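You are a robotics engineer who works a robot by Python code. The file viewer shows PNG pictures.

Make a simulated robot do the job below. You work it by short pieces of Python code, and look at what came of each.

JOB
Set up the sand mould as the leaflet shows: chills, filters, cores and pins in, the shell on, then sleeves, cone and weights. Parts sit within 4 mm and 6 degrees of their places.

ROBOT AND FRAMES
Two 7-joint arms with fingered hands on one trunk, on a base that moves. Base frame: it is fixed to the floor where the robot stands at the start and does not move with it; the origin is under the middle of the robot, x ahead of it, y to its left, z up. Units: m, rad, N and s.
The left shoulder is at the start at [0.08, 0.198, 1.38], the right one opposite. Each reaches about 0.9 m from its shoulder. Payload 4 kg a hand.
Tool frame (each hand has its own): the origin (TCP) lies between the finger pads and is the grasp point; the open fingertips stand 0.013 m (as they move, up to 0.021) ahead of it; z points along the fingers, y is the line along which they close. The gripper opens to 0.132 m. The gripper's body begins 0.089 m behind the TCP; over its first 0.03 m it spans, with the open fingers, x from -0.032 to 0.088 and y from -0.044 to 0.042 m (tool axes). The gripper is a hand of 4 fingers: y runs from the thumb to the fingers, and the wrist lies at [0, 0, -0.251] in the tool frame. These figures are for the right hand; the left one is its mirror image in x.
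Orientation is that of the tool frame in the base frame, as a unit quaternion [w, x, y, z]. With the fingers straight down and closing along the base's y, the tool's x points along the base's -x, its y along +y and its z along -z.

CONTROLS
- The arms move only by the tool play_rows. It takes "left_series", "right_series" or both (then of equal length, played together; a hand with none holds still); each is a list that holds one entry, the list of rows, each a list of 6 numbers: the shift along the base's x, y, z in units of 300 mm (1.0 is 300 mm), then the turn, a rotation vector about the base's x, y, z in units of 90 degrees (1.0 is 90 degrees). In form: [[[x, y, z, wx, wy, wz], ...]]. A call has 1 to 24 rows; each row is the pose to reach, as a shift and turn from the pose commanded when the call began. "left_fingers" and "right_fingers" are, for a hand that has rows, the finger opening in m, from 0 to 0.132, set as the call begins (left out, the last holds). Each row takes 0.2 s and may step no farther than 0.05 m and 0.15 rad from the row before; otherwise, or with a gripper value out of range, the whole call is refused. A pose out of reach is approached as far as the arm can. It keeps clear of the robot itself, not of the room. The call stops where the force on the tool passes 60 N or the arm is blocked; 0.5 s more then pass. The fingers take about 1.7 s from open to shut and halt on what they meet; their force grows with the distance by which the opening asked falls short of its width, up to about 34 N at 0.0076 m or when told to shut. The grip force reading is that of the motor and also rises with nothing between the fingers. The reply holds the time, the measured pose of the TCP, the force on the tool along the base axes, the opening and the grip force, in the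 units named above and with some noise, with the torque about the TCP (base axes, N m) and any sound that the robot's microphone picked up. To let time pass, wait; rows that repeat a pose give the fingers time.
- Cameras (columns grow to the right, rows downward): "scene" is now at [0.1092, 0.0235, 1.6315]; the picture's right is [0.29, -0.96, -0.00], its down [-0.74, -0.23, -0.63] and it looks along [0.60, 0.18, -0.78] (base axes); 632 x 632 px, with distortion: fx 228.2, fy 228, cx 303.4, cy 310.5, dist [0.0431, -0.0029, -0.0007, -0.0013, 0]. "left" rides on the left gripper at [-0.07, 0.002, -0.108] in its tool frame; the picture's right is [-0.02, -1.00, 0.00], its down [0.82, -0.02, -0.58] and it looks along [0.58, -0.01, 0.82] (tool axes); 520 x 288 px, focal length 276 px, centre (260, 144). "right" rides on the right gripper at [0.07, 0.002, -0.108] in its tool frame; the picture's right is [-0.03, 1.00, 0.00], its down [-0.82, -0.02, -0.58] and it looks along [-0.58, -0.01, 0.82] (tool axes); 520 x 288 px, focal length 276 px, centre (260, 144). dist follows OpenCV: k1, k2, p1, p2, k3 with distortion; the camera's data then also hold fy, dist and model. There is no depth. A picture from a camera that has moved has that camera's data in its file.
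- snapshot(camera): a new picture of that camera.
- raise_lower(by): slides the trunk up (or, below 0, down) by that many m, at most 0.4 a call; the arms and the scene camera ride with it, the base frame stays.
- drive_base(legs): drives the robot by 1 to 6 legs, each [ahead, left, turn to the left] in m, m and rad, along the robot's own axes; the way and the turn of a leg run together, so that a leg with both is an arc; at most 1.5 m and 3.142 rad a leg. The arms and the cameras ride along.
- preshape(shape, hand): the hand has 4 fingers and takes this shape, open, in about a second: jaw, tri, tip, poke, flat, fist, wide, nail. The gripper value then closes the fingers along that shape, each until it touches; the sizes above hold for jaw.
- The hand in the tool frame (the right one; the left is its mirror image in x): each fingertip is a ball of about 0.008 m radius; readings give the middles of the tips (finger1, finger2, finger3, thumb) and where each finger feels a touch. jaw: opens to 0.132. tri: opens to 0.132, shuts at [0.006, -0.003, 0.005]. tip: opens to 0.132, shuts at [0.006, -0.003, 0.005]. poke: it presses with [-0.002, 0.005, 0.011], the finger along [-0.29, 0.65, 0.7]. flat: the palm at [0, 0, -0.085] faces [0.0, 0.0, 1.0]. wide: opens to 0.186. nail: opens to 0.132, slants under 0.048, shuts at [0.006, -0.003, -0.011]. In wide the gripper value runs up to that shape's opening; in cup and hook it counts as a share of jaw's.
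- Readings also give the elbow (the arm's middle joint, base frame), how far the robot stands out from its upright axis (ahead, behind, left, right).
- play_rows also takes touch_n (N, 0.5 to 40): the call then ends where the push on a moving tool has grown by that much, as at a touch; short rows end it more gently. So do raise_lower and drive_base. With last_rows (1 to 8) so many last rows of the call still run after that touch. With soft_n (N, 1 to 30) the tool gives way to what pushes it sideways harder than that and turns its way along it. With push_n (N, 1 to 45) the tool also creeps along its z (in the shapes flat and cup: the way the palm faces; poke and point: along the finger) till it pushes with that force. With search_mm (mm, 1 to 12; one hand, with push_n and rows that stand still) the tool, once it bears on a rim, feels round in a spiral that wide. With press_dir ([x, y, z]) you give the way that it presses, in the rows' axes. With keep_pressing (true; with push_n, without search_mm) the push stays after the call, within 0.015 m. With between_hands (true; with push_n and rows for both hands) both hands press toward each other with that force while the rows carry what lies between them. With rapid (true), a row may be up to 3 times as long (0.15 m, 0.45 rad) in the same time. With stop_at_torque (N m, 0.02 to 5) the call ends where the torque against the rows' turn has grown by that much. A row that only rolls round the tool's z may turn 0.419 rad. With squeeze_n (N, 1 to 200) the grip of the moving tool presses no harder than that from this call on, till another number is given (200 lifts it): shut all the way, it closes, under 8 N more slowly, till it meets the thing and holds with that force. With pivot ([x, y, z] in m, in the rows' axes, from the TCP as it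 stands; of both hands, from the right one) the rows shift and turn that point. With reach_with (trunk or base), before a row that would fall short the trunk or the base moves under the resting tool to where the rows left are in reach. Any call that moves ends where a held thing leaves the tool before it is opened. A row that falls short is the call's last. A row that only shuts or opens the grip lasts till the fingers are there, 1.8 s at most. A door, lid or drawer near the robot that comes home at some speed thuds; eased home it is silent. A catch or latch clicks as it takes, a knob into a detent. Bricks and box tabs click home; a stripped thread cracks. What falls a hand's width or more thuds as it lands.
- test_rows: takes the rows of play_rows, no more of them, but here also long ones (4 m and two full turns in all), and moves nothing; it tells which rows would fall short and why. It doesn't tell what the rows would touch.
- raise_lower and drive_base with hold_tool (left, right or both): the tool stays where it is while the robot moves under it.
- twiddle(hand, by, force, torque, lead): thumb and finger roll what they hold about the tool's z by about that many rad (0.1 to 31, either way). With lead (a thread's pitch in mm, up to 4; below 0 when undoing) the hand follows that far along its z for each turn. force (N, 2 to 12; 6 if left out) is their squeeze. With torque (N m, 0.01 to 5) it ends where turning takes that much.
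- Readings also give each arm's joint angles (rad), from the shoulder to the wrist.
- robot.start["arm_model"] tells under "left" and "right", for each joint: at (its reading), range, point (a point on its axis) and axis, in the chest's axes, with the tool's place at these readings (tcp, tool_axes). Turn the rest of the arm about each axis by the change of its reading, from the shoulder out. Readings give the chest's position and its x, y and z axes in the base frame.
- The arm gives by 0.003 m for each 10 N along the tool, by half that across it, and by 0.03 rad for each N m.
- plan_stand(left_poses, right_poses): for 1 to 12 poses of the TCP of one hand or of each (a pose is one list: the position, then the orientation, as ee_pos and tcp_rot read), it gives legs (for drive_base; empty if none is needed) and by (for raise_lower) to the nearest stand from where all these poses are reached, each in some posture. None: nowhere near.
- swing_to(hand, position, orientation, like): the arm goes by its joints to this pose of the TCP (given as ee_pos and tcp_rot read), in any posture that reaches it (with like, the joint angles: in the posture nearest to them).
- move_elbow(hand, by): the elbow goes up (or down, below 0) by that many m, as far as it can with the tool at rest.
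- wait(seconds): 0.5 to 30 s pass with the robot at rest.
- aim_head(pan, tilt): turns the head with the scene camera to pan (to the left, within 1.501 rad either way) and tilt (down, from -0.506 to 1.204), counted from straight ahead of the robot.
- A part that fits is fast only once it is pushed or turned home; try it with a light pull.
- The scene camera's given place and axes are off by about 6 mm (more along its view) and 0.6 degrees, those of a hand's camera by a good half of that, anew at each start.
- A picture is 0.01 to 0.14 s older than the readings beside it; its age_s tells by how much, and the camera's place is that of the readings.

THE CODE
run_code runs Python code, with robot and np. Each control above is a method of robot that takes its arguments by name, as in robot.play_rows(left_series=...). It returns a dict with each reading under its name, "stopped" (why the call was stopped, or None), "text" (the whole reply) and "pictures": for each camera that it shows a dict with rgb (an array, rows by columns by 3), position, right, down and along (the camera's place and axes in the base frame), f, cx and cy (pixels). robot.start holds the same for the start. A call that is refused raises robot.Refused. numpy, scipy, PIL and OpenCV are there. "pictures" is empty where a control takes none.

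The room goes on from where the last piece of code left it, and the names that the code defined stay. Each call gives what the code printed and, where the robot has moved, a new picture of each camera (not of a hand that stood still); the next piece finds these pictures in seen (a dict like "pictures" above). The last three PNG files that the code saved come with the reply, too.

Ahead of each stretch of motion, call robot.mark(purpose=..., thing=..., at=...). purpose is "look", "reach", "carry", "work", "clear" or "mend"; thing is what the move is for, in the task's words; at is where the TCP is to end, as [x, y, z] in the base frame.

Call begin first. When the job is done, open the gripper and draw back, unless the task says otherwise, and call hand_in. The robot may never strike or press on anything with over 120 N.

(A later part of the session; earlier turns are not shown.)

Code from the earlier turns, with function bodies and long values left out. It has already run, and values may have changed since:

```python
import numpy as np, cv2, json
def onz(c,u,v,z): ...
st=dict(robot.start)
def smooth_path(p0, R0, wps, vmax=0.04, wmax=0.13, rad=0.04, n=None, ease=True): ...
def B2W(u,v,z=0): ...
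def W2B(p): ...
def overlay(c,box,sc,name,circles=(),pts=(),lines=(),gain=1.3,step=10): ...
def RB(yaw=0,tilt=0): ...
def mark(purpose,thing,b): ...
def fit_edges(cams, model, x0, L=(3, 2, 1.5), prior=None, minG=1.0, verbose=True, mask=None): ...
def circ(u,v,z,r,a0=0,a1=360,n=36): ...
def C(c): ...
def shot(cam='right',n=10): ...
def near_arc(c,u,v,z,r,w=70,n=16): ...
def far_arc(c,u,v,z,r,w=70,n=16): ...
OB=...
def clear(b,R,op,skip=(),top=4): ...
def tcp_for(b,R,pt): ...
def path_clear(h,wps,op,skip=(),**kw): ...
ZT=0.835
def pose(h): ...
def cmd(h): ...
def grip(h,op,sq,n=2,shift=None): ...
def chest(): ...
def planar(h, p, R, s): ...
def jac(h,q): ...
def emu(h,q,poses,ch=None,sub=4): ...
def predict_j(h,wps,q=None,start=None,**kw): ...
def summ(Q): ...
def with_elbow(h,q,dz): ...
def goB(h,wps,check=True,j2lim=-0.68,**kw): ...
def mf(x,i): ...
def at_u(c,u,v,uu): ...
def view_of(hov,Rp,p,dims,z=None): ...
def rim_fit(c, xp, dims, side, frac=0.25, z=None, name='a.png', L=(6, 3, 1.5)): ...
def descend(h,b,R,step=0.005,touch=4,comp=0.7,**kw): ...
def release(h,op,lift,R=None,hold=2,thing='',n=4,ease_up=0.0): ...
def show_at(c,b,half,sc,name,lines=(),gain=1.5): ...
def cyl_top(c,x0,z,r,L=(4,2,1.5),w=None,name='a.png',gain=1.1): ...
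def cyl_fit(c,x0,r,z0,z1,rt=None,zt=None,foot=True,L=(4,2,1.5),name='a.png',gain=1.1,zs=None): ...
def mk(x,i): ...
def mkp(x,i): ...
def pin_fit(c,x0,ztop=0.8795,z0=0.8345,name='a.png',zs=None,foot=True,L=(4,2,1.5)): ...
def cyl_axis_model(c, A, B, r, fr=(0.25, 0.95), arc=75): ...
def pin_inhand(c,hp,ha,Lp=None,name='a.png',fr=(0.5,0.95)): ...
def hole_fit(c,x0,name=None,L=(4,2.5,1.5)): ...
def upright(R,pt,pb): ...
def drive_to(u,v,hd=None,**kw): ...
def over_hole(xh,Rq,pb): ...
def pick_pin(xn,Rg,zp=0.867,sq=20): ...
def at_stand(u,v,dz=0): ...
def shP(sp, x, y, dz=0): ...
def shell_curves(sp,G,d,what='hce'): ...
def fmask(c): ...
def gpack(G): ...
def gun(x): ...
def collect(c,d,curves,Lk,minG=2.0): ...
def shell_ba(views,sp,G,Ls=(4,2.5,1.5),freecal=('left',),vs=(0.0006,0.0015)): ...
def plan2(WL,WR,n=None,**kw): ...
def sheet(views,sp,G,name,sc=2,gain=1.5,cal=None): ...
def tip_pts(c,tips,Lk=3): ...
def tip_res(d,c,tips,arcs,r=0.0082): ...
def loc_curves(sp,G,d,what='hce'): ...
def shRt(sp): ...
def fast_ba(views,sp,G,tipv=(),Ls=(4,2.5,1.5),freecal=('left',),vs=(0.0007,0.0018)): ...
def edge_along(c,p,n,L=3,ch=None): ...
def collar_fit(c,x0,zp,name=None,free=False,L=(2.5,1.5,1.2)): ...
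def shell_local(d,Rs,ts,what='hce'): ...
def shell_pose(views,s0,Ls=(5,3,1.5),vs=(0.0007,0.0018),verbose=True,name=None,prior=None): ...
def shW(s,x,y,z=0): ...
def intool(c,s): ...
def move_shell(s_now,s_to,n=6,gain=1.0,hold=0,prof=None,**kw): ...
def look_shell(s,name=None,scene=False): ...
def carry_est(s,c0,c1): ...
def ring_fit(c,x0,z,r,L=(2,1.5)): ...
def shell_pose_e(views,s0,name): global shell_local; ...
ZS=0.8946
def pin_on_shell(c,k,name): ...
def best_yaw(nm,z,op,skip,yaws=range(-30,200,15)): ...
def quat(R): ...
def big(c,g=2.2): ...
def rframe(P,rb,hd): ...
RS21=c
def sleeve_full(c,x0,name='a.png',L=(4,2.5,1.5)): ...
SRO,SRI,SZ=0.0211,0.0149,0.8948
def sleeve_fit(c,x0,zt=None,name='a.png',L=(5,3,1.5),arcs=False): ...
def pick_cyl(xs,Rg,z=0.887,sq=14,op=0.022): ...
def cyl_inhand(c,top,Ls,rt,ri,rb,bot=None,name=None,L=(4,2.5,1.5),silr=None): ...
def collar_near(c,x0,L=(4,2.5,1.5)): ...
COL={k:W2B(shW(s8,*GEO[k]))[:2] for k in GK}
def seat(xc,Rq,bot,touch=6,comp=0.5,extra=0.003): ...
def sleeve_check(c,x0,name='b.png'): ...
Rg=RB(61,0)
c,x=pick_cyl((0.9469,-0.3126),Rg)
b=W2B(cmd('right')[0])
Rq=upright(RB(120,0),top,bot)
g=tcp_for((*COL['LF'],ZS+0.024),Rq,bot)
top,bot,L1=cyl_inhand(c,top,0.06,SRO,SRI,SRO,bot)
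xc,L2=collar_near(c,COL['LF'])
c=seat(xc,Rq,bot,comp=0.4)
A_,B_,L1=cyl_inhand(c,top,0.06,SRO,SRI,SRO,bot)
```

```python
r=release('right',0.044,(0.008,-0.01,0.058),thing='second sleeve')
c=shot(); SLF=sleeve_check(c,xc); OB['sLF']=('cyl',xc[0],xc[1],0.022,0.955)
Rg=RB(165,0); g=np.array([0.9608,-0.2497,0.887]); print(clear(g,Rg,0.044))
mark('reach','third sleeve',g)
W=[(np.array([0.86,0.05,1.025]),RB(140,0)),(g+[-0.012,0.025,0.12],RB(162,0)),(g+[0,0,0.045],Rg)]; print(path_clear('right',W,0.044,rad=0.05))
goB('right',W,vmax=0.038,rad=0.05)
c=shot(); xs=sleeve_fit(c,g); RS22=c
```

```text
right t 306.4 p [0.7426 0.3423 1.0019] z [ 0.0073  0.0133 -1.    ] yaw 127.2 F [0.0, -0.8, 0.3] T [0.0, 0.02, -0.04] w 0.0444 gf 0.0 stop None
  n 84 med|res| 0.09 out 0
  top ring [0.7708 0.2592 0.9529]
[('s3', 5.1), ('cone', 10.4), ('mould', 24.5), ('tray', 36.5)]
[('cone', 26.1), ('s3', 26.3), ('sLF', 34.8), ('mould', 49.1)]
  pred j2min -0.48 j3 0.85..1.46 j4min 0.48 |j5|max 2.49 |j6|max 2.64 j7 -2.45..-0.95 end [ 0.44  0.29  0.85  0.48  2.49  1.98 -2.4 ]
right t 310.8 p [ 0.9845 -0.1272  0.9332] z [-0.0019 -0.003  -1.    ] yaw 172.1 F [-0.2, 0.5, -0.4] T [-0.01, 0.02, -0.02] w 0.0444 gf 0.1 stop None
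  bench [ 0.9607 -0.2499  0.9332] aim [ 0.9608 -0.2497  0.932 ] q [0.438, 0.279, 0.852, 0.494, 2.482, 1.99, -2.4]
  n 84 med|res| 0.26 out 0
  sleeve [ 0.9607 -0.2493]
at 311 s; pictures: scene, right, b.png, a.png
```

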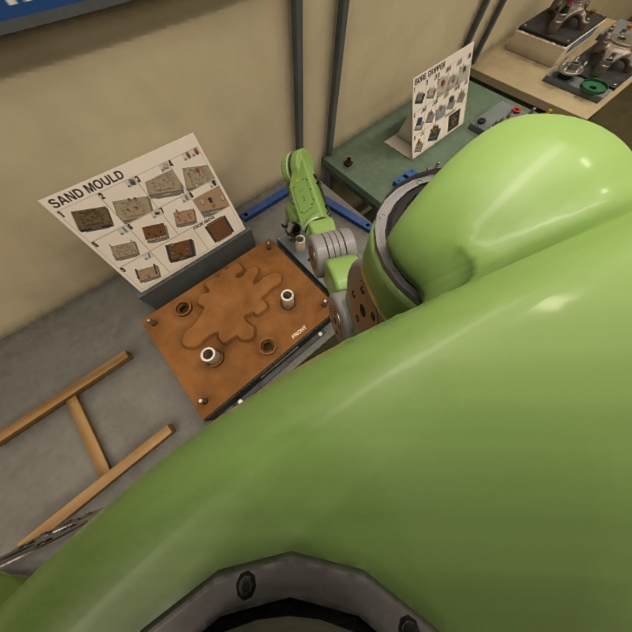

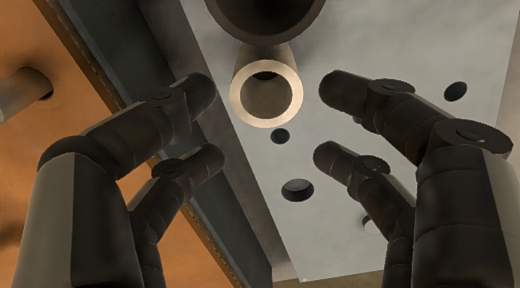

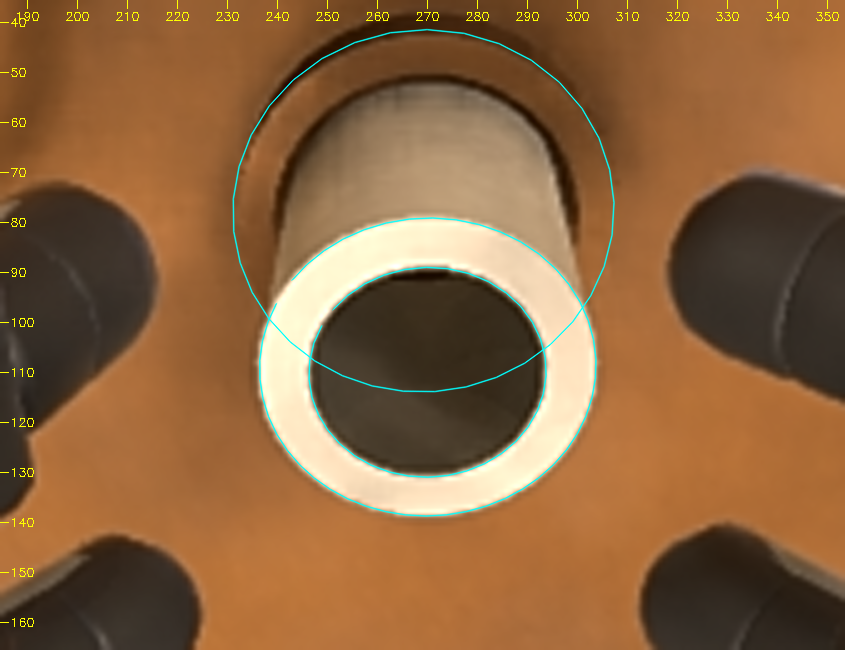

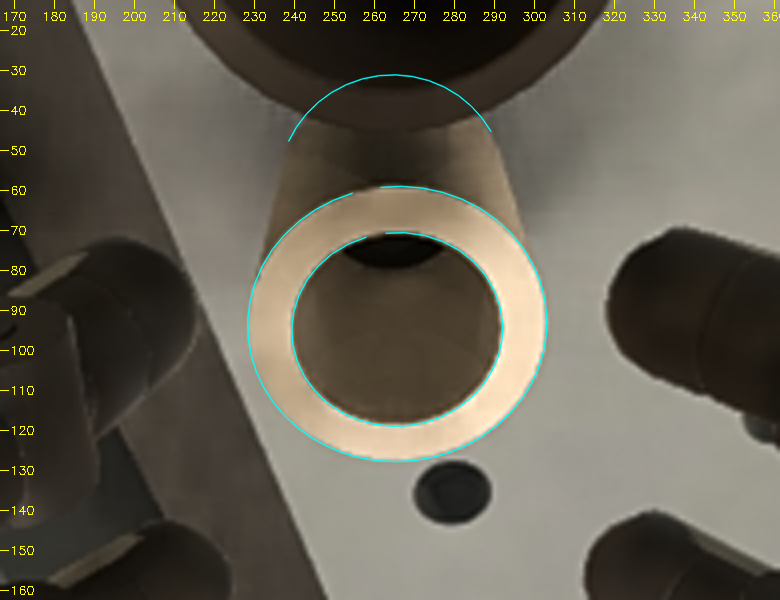

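```python
d=C(c); print('cone rim nearest',W2B(onz(d,262,44.5,0.898)),'gap',np.linalg.norm(W2B(onz(d,262,44.5,0.898))[:2]-xs)-0.021)
c,x=pick_cyl(xs,Rg,z=0.888)
top=c['tR'].T@(B2W(x[0],x[1],SZ)-c['tp']); print(top)
OB.pop('s3',None)
mark('carry','third sleeve into the left rear collar',(*COL['LR'],0.947))
b=W2B(cmd('right')[0])
goB('right',[(b+[-0.002,0.0005,0.03],Rg),(b+[-0.006,0.002,0.08],Rg),(b+[-0.03,0.03,0.14],RB(152,0))],vmax=0.022,rad=0.02)
c=shot(); top,bot,L1=cyl_inhand(c,top,0.06,SRO,SRI,SRO)
for yaw in (90,110,130):
    Rq=upright(RB(yaw,0),top,bot); g=tcp_for((*COL['LR'],ZS+0.024),Rq,bot)
    print(yaw,summ(predict_j('right',[((0.93,0.05,1.03),RB((yaw+152)/2,0)),(g+[-0.01,-0.03,0.045],Rq),(g,Rq),(g-[0,0,0.024],Rq)])))
```

```text
cone rim nearest [ 0.9895 -0.2556  0.898 ] gap 0.008435878911867749
  pred j2min 0.29 j3 0.70..0.82 j4min 0.48 |j5|max 2.56 |j6|max 1.96 j7 -2.39..-2.33 end [ 0.44  0.33  0.7   0.48  2.56  1.84 -2.33]
right t 312.3 p [ 0.9849 -0.1274  0.8879] z [-0.0018 -0.0031 -1.    ] yaw 172.2 F [-1.3, -0.3, 0.3] T [0.0, 0.04, 0.01] w 0.0444 gf 0.0 stop None
  bench [ 0.9611 -0.2501  0.8879] aim [ 0.9607 -0.2493  0.888 ] q [0.436, 0.328, 0.707, 0.485, 2.555, 1.845, -2.327]
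  n 84 med|res| 0.78 out 20
  sleeve [ 0.9617 -0.2503]
  off [ 0.6 -0.2  0. ] shift [ 0.9 -0.6  0. ]
right t 313.8 p [ 0.9845 -0.1275  0.8877] z [-0.0013 -0.0033 -1.    ] yaw 172.2 F [0.8, 0.3, 1.1] T [0.0, -0.01, -0.01] w 0.0264 gf 13.7 stop None
  tips [[0.0178, 0.0196, 0.004], [-0.018, 0.0158, 0.0035], [-0.0176, -0.0161, 0.0036], [0.0189, -0.0193, 0.0043]] touch [[0.0159, 0.0154, 0.0034], [-0.0141, 0.0137, 0.0048], [-0.0142, -0.0134, 0.0059], [0.0159, -0.0153, 0.0038]]
  n 66 med|res| 0.18 out 0
  sleeve [ 0.9622 -0.2505]
[ 0.0015 -0.0001 -0.0071]
  pred j2min 0.04 j3 0.74..1.25 j4min 0.49 |j5|max 2.54 |j6|max 2.37 j7 -2.46..-2.35 end [ 0.41  0.04  1.25  0.57  2.25  2.37 -2.38]
right t 316.1 p [ 0.9506 -0.1018  1.028 ] z [ 0.0047 -0.0005 -1.0001] yaw 159.0 F [-0.8, 0.2, -0.4] T [-0.04, 0.01, 0.03] w 0.0264 gf 14.3 stop None
  bench [ 0.9303 -0.2204  1.028 ] aim [ 0.9306 -0.2192  1.028 ] q [0.408, 0.028, 1.257, 0.586, 2.248, 2.377, -2.381]
  n 92 med|res| 0.09 out 0
  inhand [ 0.8  0.  -6. ] [ 0.1  0.1 54. ]
90 j2min -0.14 j3 0.26..1.31 j4min 0.60 |j5|max 2.44 |j6|max 2.59 j7 -2.35..-0.17 end [-0.52  0.69  0.26  0.71  2.44  2.05 -0.17]
110 j2min -0.15 j3 0.33..1.32 j4min 0.60 |j5|max 2.45 |j6|max 2.56 j7 -2.35..-0.51 end [-0.52  0.67  0.33  0.66  2.45  2.03 -0.51]
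130 j2min -0.15 j3 0.39..1.33 j4min 0.59 |j5|max 2.46 |j6|max 2.53 j7 -2.36..-0.85 end [-0.52  0.64  0.39  0.61  2.46  2.01 -0.85]
at 316 s; pictures: scene, right, a.png
```

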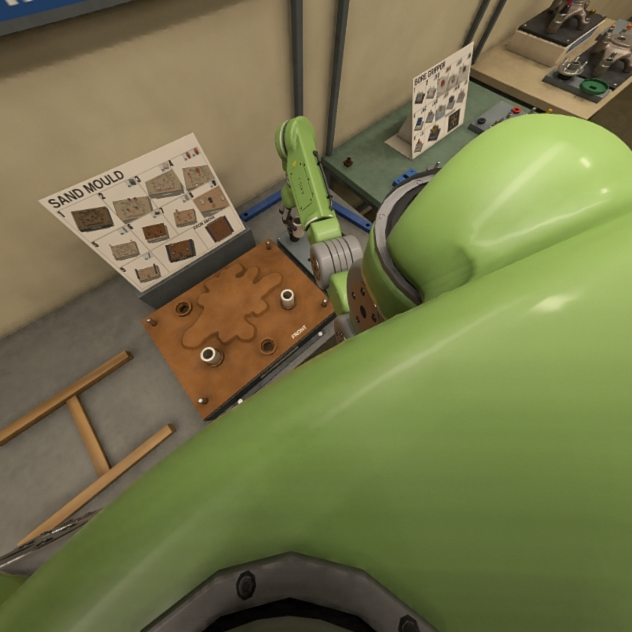

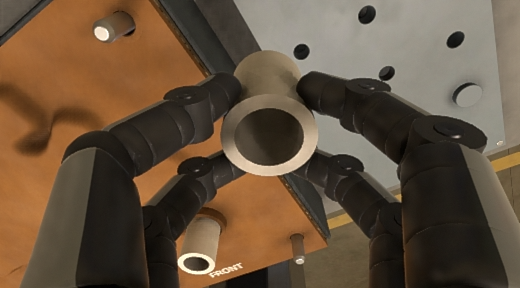

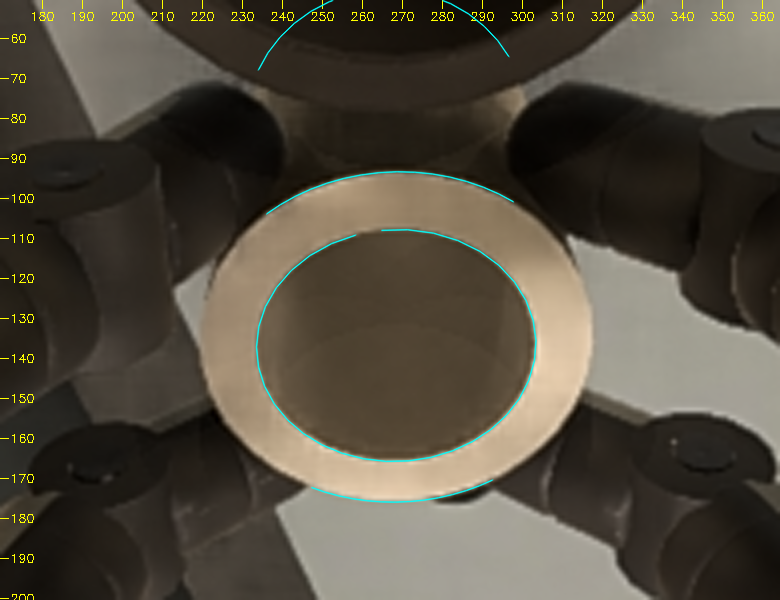

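```python
Rq=upright(RB(110,0),top,bot); g=tcp_for((*COL['LR'],ZS+0.024),Rq,bot)
goB('right',[((0.94,0.05,1.03),RB(130,0)),(g+[-0.01,-0.025,0.045],Rq),(g,Rq)],vmax=0.032,rad=0.05)
c=shot(); top,bot,L1=cyl_inhand(c,top,0.06,SRO,SRI,SRO,bot); xc,L2=collar_near(c,COL['LR'])
print('collar',xc,'sleeve foot',W2B(c['tp']+c['tR']@bot))
overlay(C(c),(190,0,340,130),6,'a.png',lines=L1+L2,gain=1.3)
```

```text
pred j2min -0.11 j3 0.40..1.30 j4min 0.60 |j5|max 2.40 |j6|max 2.54 j7 -2.34..-0.56 end [-0.52  0.65  0.4   0.67  2.4   2.12 -0.56]
right t 320.8 p [0.9479 0.3742 0.9722] z [ 0.0089 -0.0134 -0.9999] yaw 117.5 F [0.2, -0.6, 0.5] T [-0.01, 0.01, 0.05] w 0.0258 gf 14.6 stop None
  bench [0.9874 0.2521 0.9722] aim [0.9857 0.252  0.9726] q [-0.52, 0.637, 0.394, 0.689, 2.393, 2.131, -0.569]
  n 92 med|res| 0.10 out 0
  inhand [ 0.8 -0.2 -5.7] [ 1.   0.2 54.3]
  n 66 med|res| 0.13 out 4
collar [0.9868 0.2508] sleeve foot [0.9879 0.2504 0.9179]
at 321 s; pictures: scene, right, a.png
```

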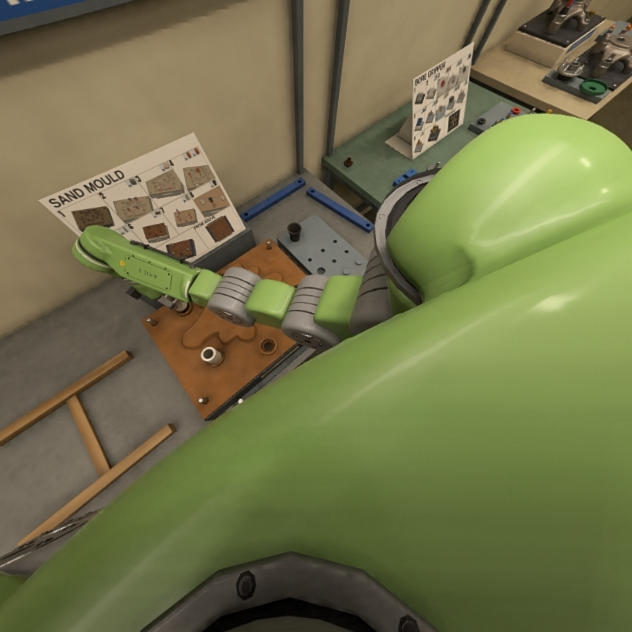

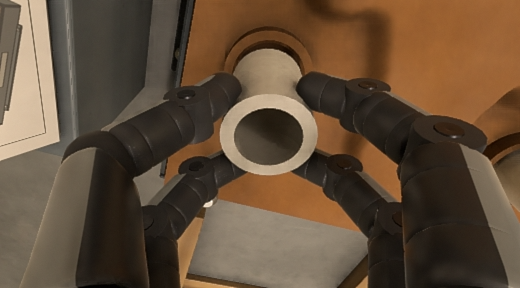

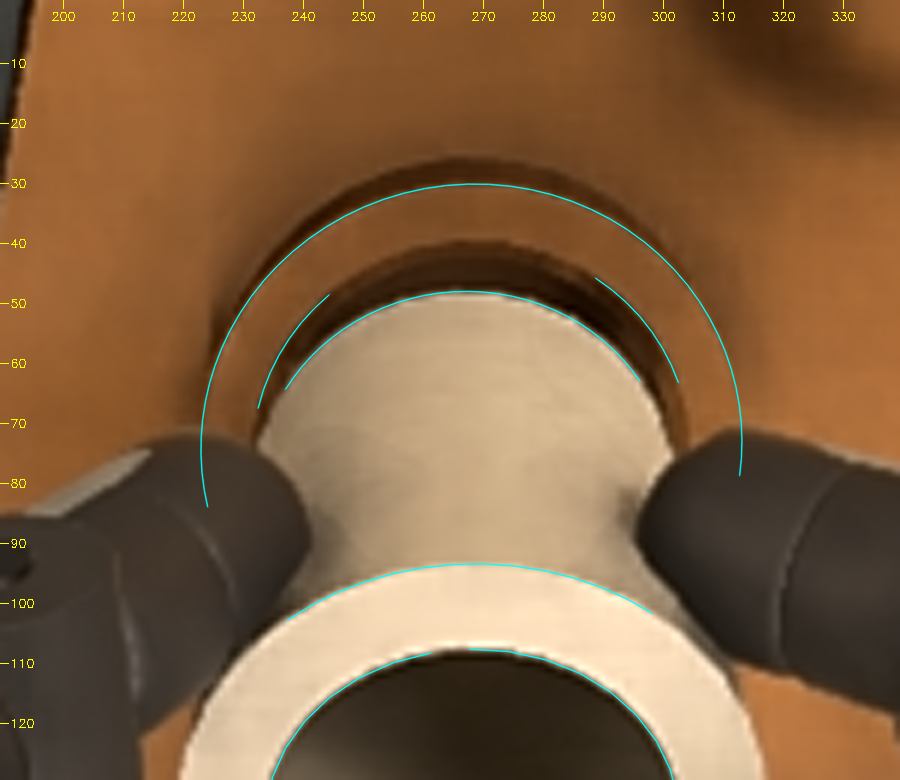

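```python
c=seat(xc,Rq,bot,comp=0.5)
A_,B_,L1=cyl_inhand(c,top,0.06,SRO,SRI,SRO,bot); overlay(C(c),(190,20,340,190),5,'a.png',lines=L1[:3]+[circ(xc[0],xc[1],ZS+0.012,0.029)],gain=1.3)
```

```text
track err mm [ 1.5  0.  -0.5]
right t 322.7 p [0.9458 0.3738 0.9479] z [ 0.0096 -0.0117 -1.    ] yaw 117.0 F [0.5, 0.6, 2.9] T [0.12, 0.05, 0.03] w 0.026 gf 14.3 stop None
  at [0.9852 0.252  0.9479] aim [0.9864 0.2524 0.9459]
  foot [0.9858 0.2502 0.8936]
  n 92 med|res| 0.26 out 5
  inhand [-0.  -0.  -4.4] [-2.4  0.4 55.6]
at 323 s; pictures: scene, right, a.png
```

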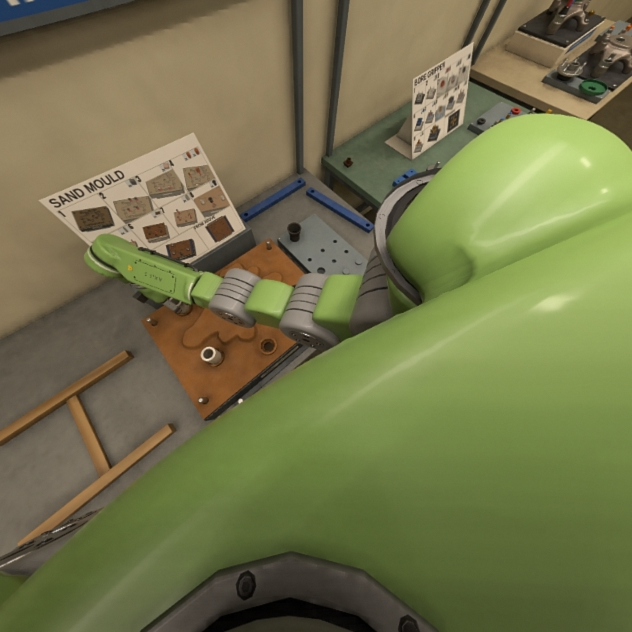

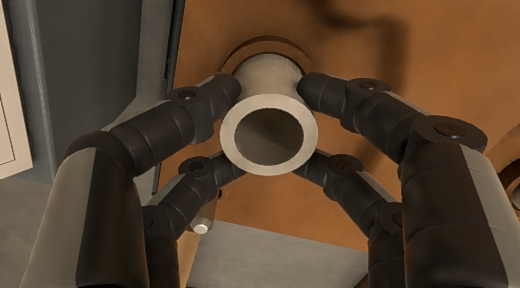

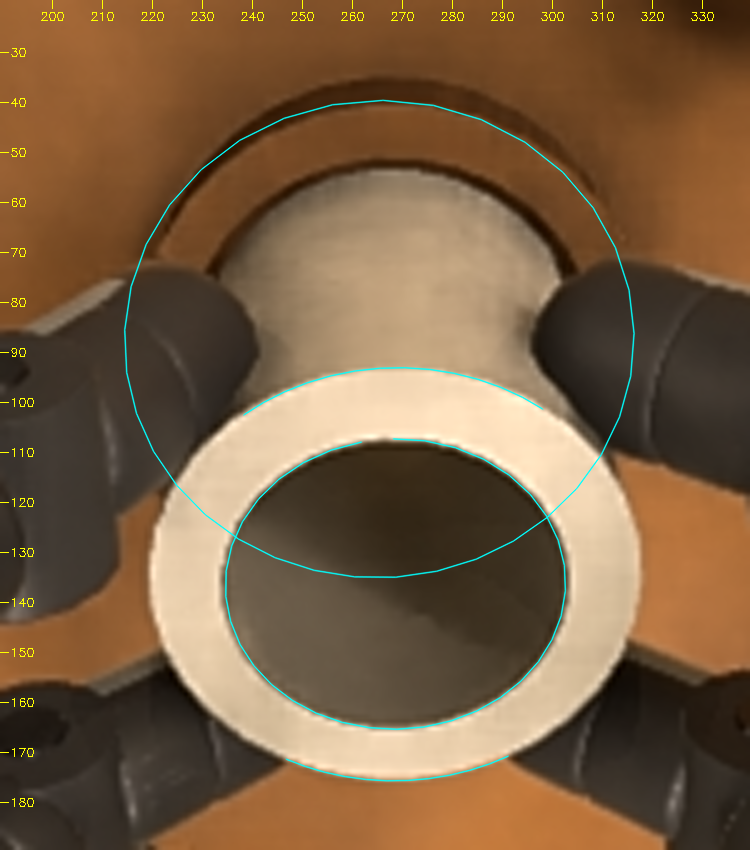

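```python
r=release('right',0.058,(-0.02,-0.008,0.062),thing='third sleeve')
c=shot(); SLR=sleeve_check(c,xc); OB['sLR']=('cyl',xc[0],xc[1],0.022,0.955)
S19=shot('scene')
c0,Rc=chest(); x,y,hh=st['robot x, y, heading']; rb=W2B(np.array([x,y,0])); p0,R0=pose('right')
def sim(stand,W,dz=0,q=None,start=None):
    s=B2W(stand[0]-rb[0],stand[1]-rb[1],0)+[0,0,dz]
    ps=smooth_path(*((p0+s,R0) if start is None else (B2W(*start[0]),start[1])),[(B2W(*w[0]),w[1]) for w in W],n=30)
    Q=emu('right',st['right_joint angles'] if q is None else q,ps,(c0+s,Rc)); print('   ',summ(Q)); return Q[-1]
for stand in ((0.45,-0.15),(0.46,-0.13),(0.47,-0.17)):
    print(stand)
    R=RB(95,0); q=sim(stand,[((1.01,-0.25,1.0),R),((1.016,-0.264,0.889),R)])
    R2=RB(150,0); q=sim(stand,[((1.0,-0.25,1.03),R),((0.86,0.0,1.05),RB(125,0)),((0.70,0.10,1.02),R2),((0.692,0.108,0.95),R2)],q=q,start=((1.016,-0.264,0.889),R))
    R3=RB(10,0); q=sim(stand,[((0.70,0.10,1.02),R2),((0.88,-0.1,1.04),RB(100,0)),((1.0,-0.5,0.95),R3),((1.0275,-0.539,0.821),R3)],q=q,start=((0.692,0.108,0.95),R2))
    R4=RB(0,0); q=sim(stand,[((1.02,-0.53,0.98),R3),((0.846,-0.132,0.98),R4),((0.846,-0.132,0.91),R4)],q=q,start=((1.0275,-0.539,0.821),R3))
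```

```text
right t 325.4 p [0.9269 0.3633 1.0057] z [ 0.0093 -0.0127 -0.9999] yaw 117.1 F [-0.9, 1.0, 0.1] T [0.03, -0.02, 0.0] w 0.0575 gf 0.0 stop None
  n 84 med|res| 0.11 out 2
  top ring [0.9855 0.2516 0.9518]
(0.45, -0.15)
    j2min 0.21 j3 0.48..0.79 j4min 0.77 |j5|max 2.46 |j6|max 2.47 j7 -0.84..-0.61 end [-0.16  0.28  0.48  0.9   2.46  2.05 -0.61]
    j2min 0.01 j3 0.52..1.10 j4min 0.87 |j5|max 2.42 |j6|max 2.71 j7 -1.00..-0.64 end [-1.22  0.17  0.67  1.01  2.28  2.33 -0.69]
    j2min -0.19 j3 -0.06..1.16 j4min 0.66 |j5|max 2.67 |j6|max 2.81 j7 -0.91..0.55 end [ 0.37  0.75 -0.06  0.66  2.67  1.61  0.55]
    j2min -0.18 j3 -0.02..0.76 j4min 0.73 |j5|max 2.63 |j6|max 2.86 j7 0.12..1.18 end [-0.58 -0.01  0.32  1.62  2.16  2.5   1.18]
(0.46, -0.13)
    j2min 0.14 j3 0.52..0.84 j4min 0.77 |j5|max 2.44 |j6|max 2.49 j7 -0.89..-0.67 end [-0.12  0.22  0.52  0.94  2.44  2.08 -0.67]
    j2min -0.09 j3 0.56..1.18 j4min 0.91 |j5|max 2.41 |j6|max 2.74 j7 -1.05..-0.70 end [-1.22  0.07  0.73  1.08  2.24  2.38 -0.72]
    j2min -0.27 j3 -0.06..1.23 j4min 0.68 |j5|max 2.66 |j6|max 2.83 j7 -0.95..0.50 end [ 0.41  0.74 -0.06  0.68  2.66  1.62  0.5 ]
    j2min -0.27 j3 -0.01..0.82 j4min 0.74 |j5|max 2.62 |j6|max 2.86 j7 0.06..1.13 end [-0.55 -0.09  0.37  1.66  2.15  2.51  1.13]
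(0.47, -0.17)
    j2min 0.14 j3 0.52..0.83 j4min 0.77 |j5|max 2.43 |j6|max 2.50 j7 -0.82..-0.59 end [-0.21  0.21  0.52  0.97  2.43  2.09 -0.59]
    j2min -0.03 j3 0.56..1.11 j4min 0.88 |j5|max 2.40 |j6|max 2.72 j7 -0.96..-0.62 end [-1.27  0.24  0.61  0.98  2.29  2.31 -0.62]
    j2min -0.23 j3 0.02..1.16 j4min 0.86 |j5|max 2.61 |j6|max 2.83 j7 -0.84..0.51 end [0.35 0.57 0.02 0.86 2.61 1.75 0.51]
    j2min -0.23 j3 0.06..0.80 j4min 0.91 |j5|max 2.57 |j6|max 2.86 j7 0.07..1.25 end [-0.66 -0.03  0.33  1.62  2.16  2.5   1.25]
at 325 s; pictures: scene, right, b.png
```

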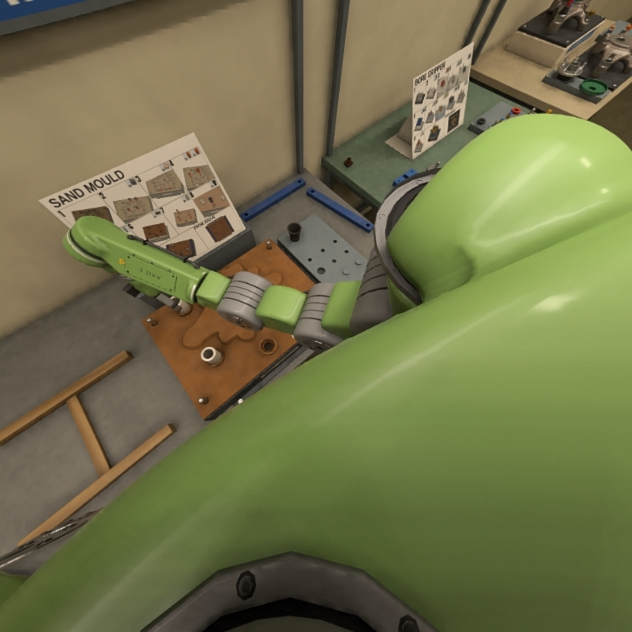

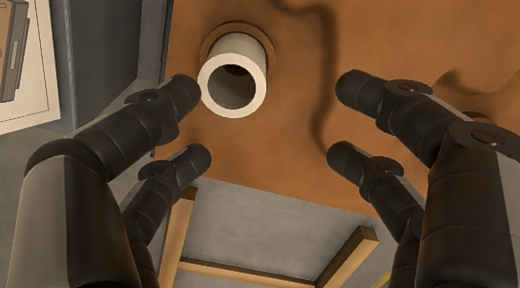

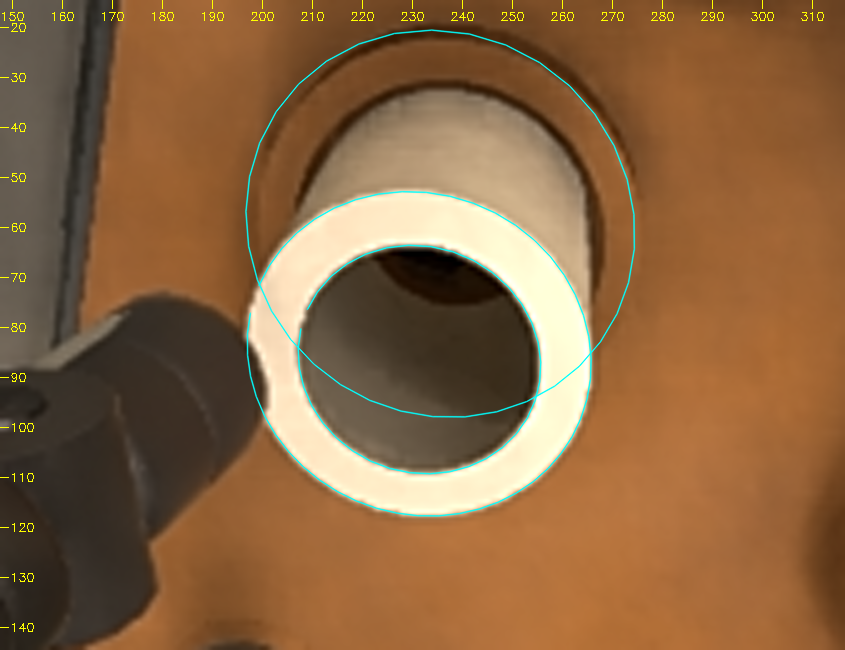

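```python
Rg=RB(100,0); g=np.array([1.0159,-0.264,0.891])
mark('reach','cone',g)
r=drive_to(0.455,-0.16)
W=[(g+[-0.003,0.025,0.105],RB(103,0)),(g+[0,0,0.047],Rg)]; print(path_clear('right',W,0.058,rad=0.04))
goB('right',W,vmax=0.03,rad=0.04)
c=shot(); RS23=c; S20=shot('scene'); d=C(c)
def mk(x,i): return [circ(x[0],x[1],x[2],x[3],0,350,48),circ(x[0],x[1],x[2],x[4],0,350,36),near_arc(d,x[0],x[1],ZT,x[5],50,24)]
show_at(c,(g[0],g[1],0.885),70,5,'a.png',mk([g[0],g[1],0.898,0.029,0.025,0.021],0),gain=2.5)
```

```text
robot bench [ 0.4486 -0.1589] heading 0.127 stop None
[('cone', 28.2), ('pBR', 62.1), ('mould', 73.2), ('tray', 87.5)]
  pred j2min 0.21 j3 0.61..0.78 j4min 0.78 |j5|max 2.34 |j6|max 2.44 j7 -0.90..-0.72 end [-0.18  0.22  0.63  0.94  2.34  2.24 -0.79]
right t 330.3 p [ 1.0413 -0.1368  0.9395] z [-0.0028 -0.0013 -0.9999] yaw 107.5 F [-0.6, -0.4, -0.4] T [-0.02, 0.0, -0.01] w 0.0575 gf 0.0 stop None
  bench [ 1.0159 -0.2666  0.9395] aim [ 1.0159 -0.264   0.938 ] q [-0.182, 0.218, 0.639, 0.939, 2.332, 2.255, -0.806]
at 330 s; pictures: scene, right, left, a.png
```

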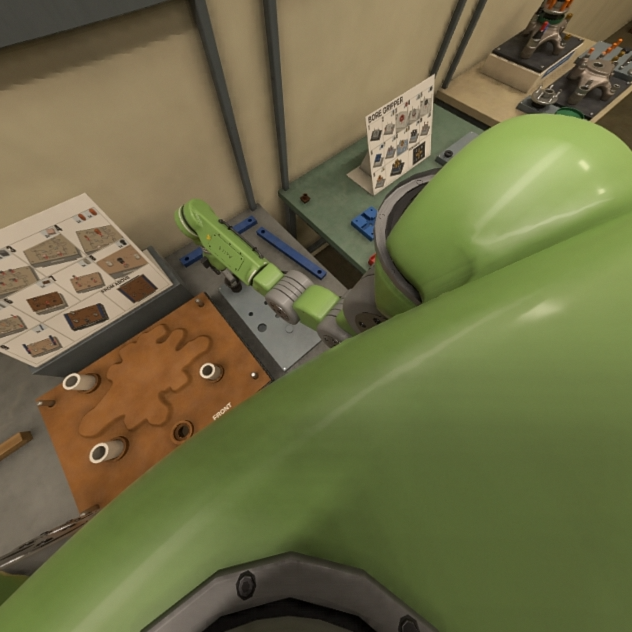

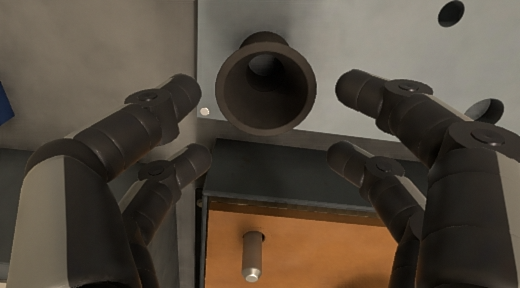

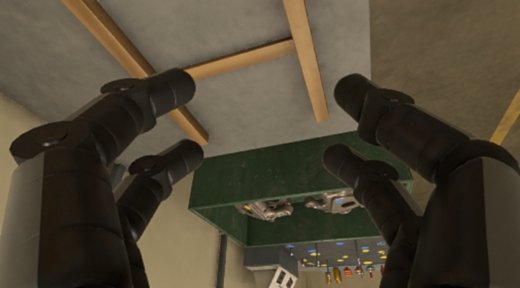

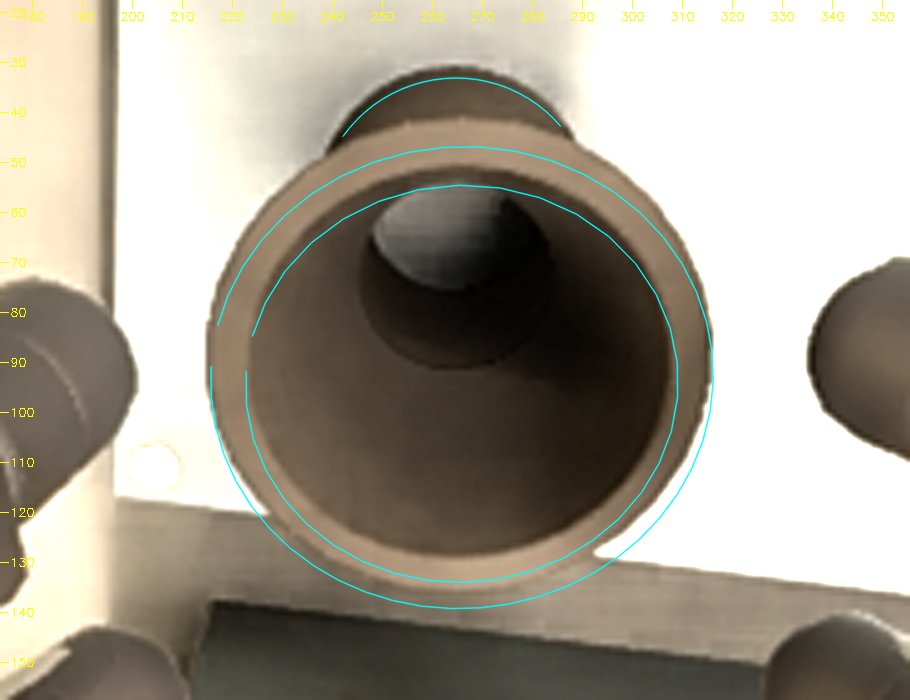

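```python
V=[RS23,RS22,RS21]; D=[C(v) for v in V]
def mk(x,i):
    o=[circ(x[0],x[1],x[2],x[3],0,350,48),circ(x[0],x[1],x[2],x[4],0,350,36)]
    if i==0: o.append(near_arc(D[0],x[0],x[1],ZT,x[5],50,24))
    return o
x0=[1.0165,-0.2655,0.8955,0.0297,0.025,0.0212]
xk=fit_edges(D,mk,x0,L=(4,2.5,1.5),minG=0.8,mask=lambda i,uv:(i==2 and (uv[0]<175 or uv[1]<205))); print(xk)
xk1=fit_edges(D[:1],mk,xk,L=(3,1.5),minG=0.8,prior=[1,1,1,1,1,0.0002]); print(xk1)
show_at(RS23,(g[0],g[1],0.885),70,5,'a.png',mk(xk,0),gain=2.5)
show_at(RS21,(g[0],g[1],0.87),60,6,'b.png',mk(xk,1),gain=3)
show_at(S19,(g[0],g[1],0.87),18,20,'c.png',mk(xk,0),gain=2)
```

```text
n 182 med|res| 0.14 out 24
[ 1.0162 -0.2648  0.8936  0.0299  0.0249  0.0216]
  n 108 med|res| 0.10 out 0
[ 1.0162 -0.265   0.8942  0.0298  0.0248  0.0215]
at 330 s; pictures: a.png, b.png, c.png
```

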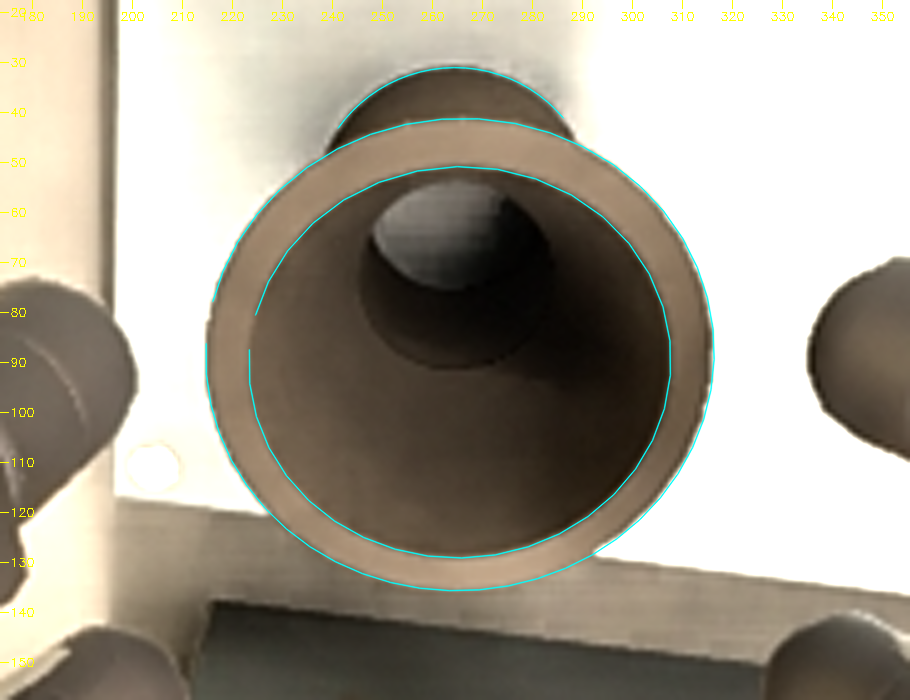

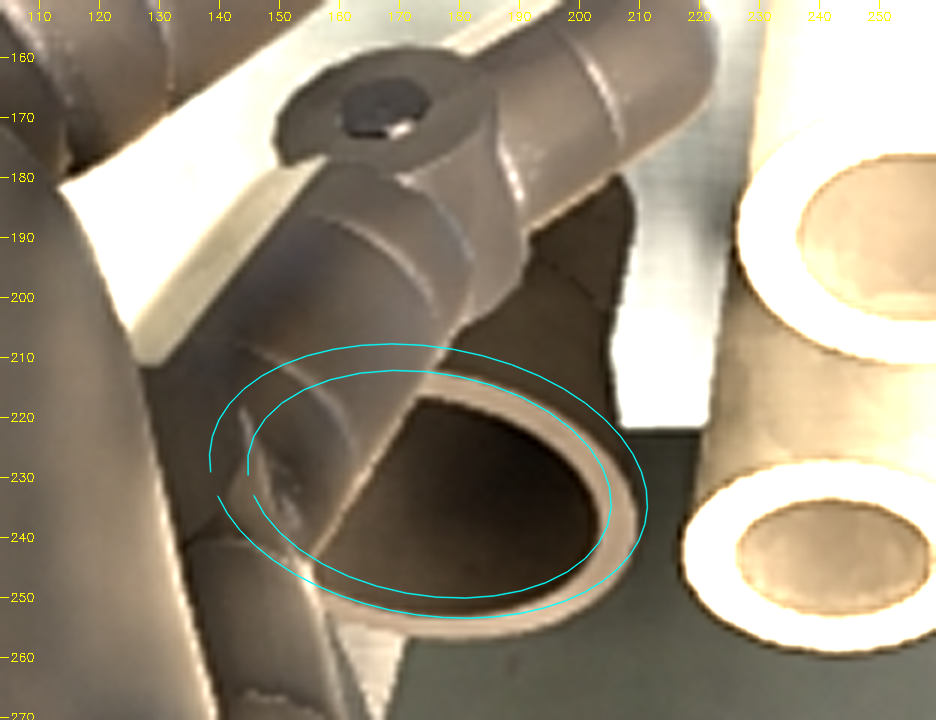

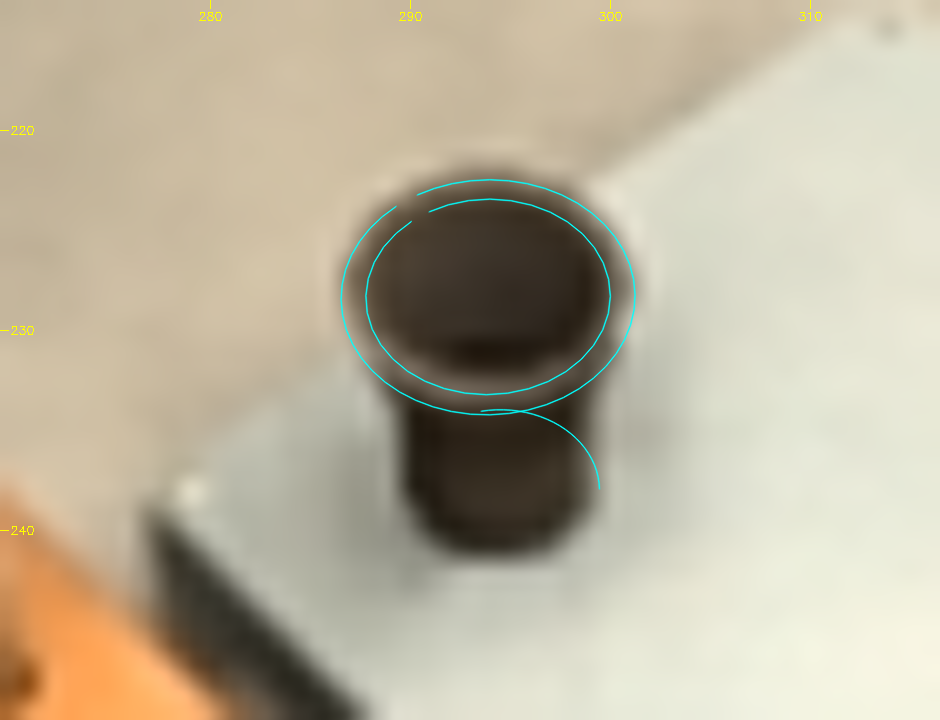

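```python
for x0 in ([1.0162,-0.2668,0.899,0.029,0.024,0.021],):
    xk=fit_edges(D,mk,x0,L=(3,2,1.5),minG=0.8,mask=lambda i,uv:(i==2 and (uv[0]<175 and uv[1]<245))); print(xk)
show_at(RS23,(g[0],g[1],0.885),70,5,'a.png',mk(xk,0),gain=2.5)
show_at(RS21,(g[0],g[1],0.87),60,6,'b.png',mk(xk,1)+[circ(xk[0],xk[1],ZT,xk[5]),circ(xk[0],xk[1],ZT+0.022,xk[5])],gain=3)
overlay(C(RS22),(190,0,340,80),6,'c.png',lines=mk(xk,1),gain=2.5)
```

```text
n 193 med|res| 0.26 out 23
[ 1.0165 -0.2665  0.8978  0.0291  0.0242  0.0201]
at 330 s; pictures: a.png, b.png, c.png
```

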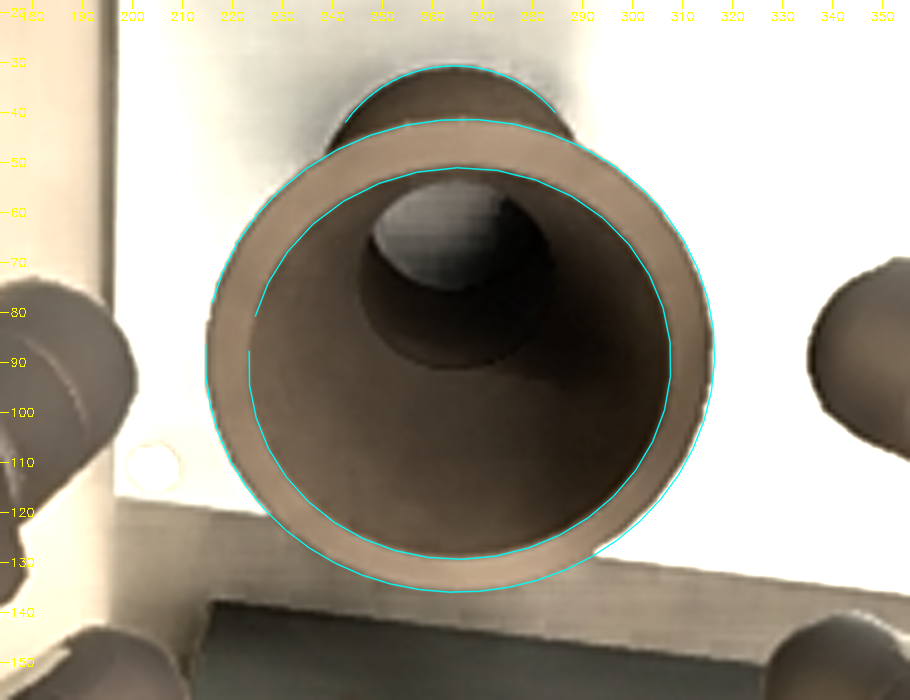

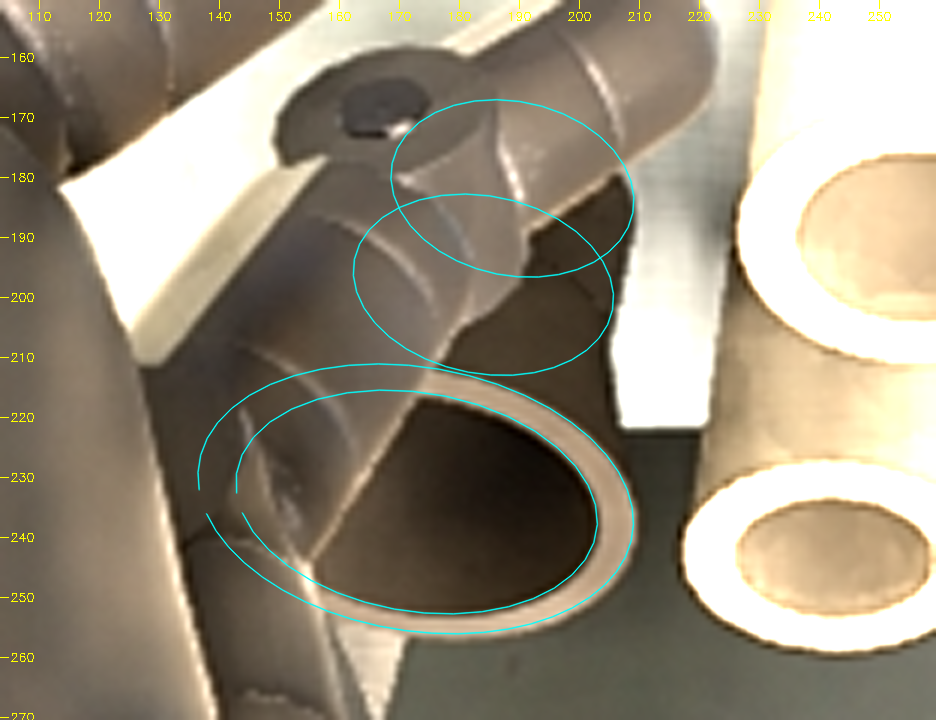

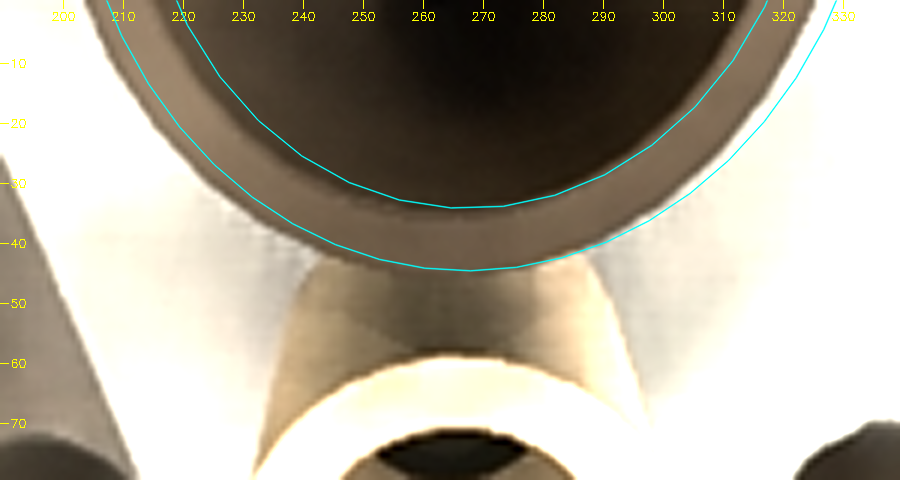

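```python
KZ,KRO,KRI,KRB,KH=0.8953,0.0296,0.0246,0.0212,0.0603
def cone_fit(c,x0,name='a.png',L=(5,3,1.5),arcs=False):
    d=C(c)
    def mk(x,i): return ([near_arc(d,x[0],x[1],KZ,KRO,25,16),far_arc(d,x[0],x[1],KZ,KRO,25,14)] if arcs else [circ(x[0],x[1],KZ,KRO,0,350,48)])+[circ(x[0],x[1],KZ,KRI,0,350,36)]
    x=fit_edges([d],mk,list(x0[:2]),L=L,minG=0.8); print('  cone',x)
    if name: show_at(c,(x[0],x[1],KZ-0.01),85,4,name,mk(x,0)+[near_arc(d,x[0],x[1],ZT,KRB,60)],gain=2.2)
    return x
xs=cone_fit(RS23,(1.0163,-0.2655),name=None)
g=np.array([xs[0],xs[1]+0.0005,0.887]); goB('right',[(g,Rg)],vmax=0.013,fingers=0.065)
c=shot(); x=cone_fit(c,xs,name='b.png'); s=np.r_[x-W2B(c['tp'])[:2],0]; e=W2B(c['tp']-cmd('right')[0]); s2=s+0.5*np.r_[e[:2],0]; print('  off',np.round(s*1000,1),'shift',np.round(s2*1000,1))
if np.linalg.norm(s2)<0.004:
    big=np.linalg.norm(s2)>0.0012
    grip('right',0.028,14,shift=B2W(*s2) if big else None,n=3 if big else 2)
    c=shot(); x=cone_fit(c,x,arcs=True); top=c['tR'].T@(B2W(x[0],x[1],KZ)-c['tp']); print(top)
```

```text
n 84 med|res| 0.09 out 0
  cone [ 1.0163 -0.2655]
  pred j2min 0.23 j3 0.49..0.62 j4min 0.91 |j5|max 2.45 |j6|max 2.23 j7 -0.78..-0.68 end [-0.18  0.27  0.49  0.91  2.45  2.05 -0.68]
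right t 332.0 p [ 1.041  -0.1364  0.8869] z [ 0.0026  0.0044 -1.    ] yaw 107.1 F [0.5, 0.0, -0.4] T [0.0, 0.01, -0.01] w 0.0647 gf 0.1 stop None
  bench [ 1.0156 -0.2661  0.8869] aim [ 1.0163 -0.265   0.887 ] q [-0.178, 0.253, 0.497, 0.925, 2.454, 2.056, -0.681]
  n 84 med|res| 0.63 out 10
  cone [ 1.0167 -0.2649]
  off [1.1 1.3 0. ] shift [0.6 0.7 0. ]
right t 333.3 p [ 1.0412 -0.1355  0.8877] z [ 0.0029  0.0042 -0.9999] yaw 107.0 F [0.2, 0.4, 0.2] T [0.0, 0.03, 0.01] w 0.0343 gf 14.1 stop None
  tips [[0.0183, 0.0229, 0.0037], [-0.0178, 0.0238, 0.0041], [-0.018, -0.0238, 0.0039], [0.0192, -0.0219, 0.0039]] touch [[0.0156, 0.0187, 0.0022], [-0.0148, 0.0203, 0.0044], [-0.0155, -0.0187, 0.0032], [0.016, -0.0182, 0.0028]]
  n 66 med|res| 1.02 out 34
  cone [ 1.0148 -0.2629]
[-0.0026  0.0007 -0.0076]
at 333 s; pictures: scene, right, b.png, a.png
```

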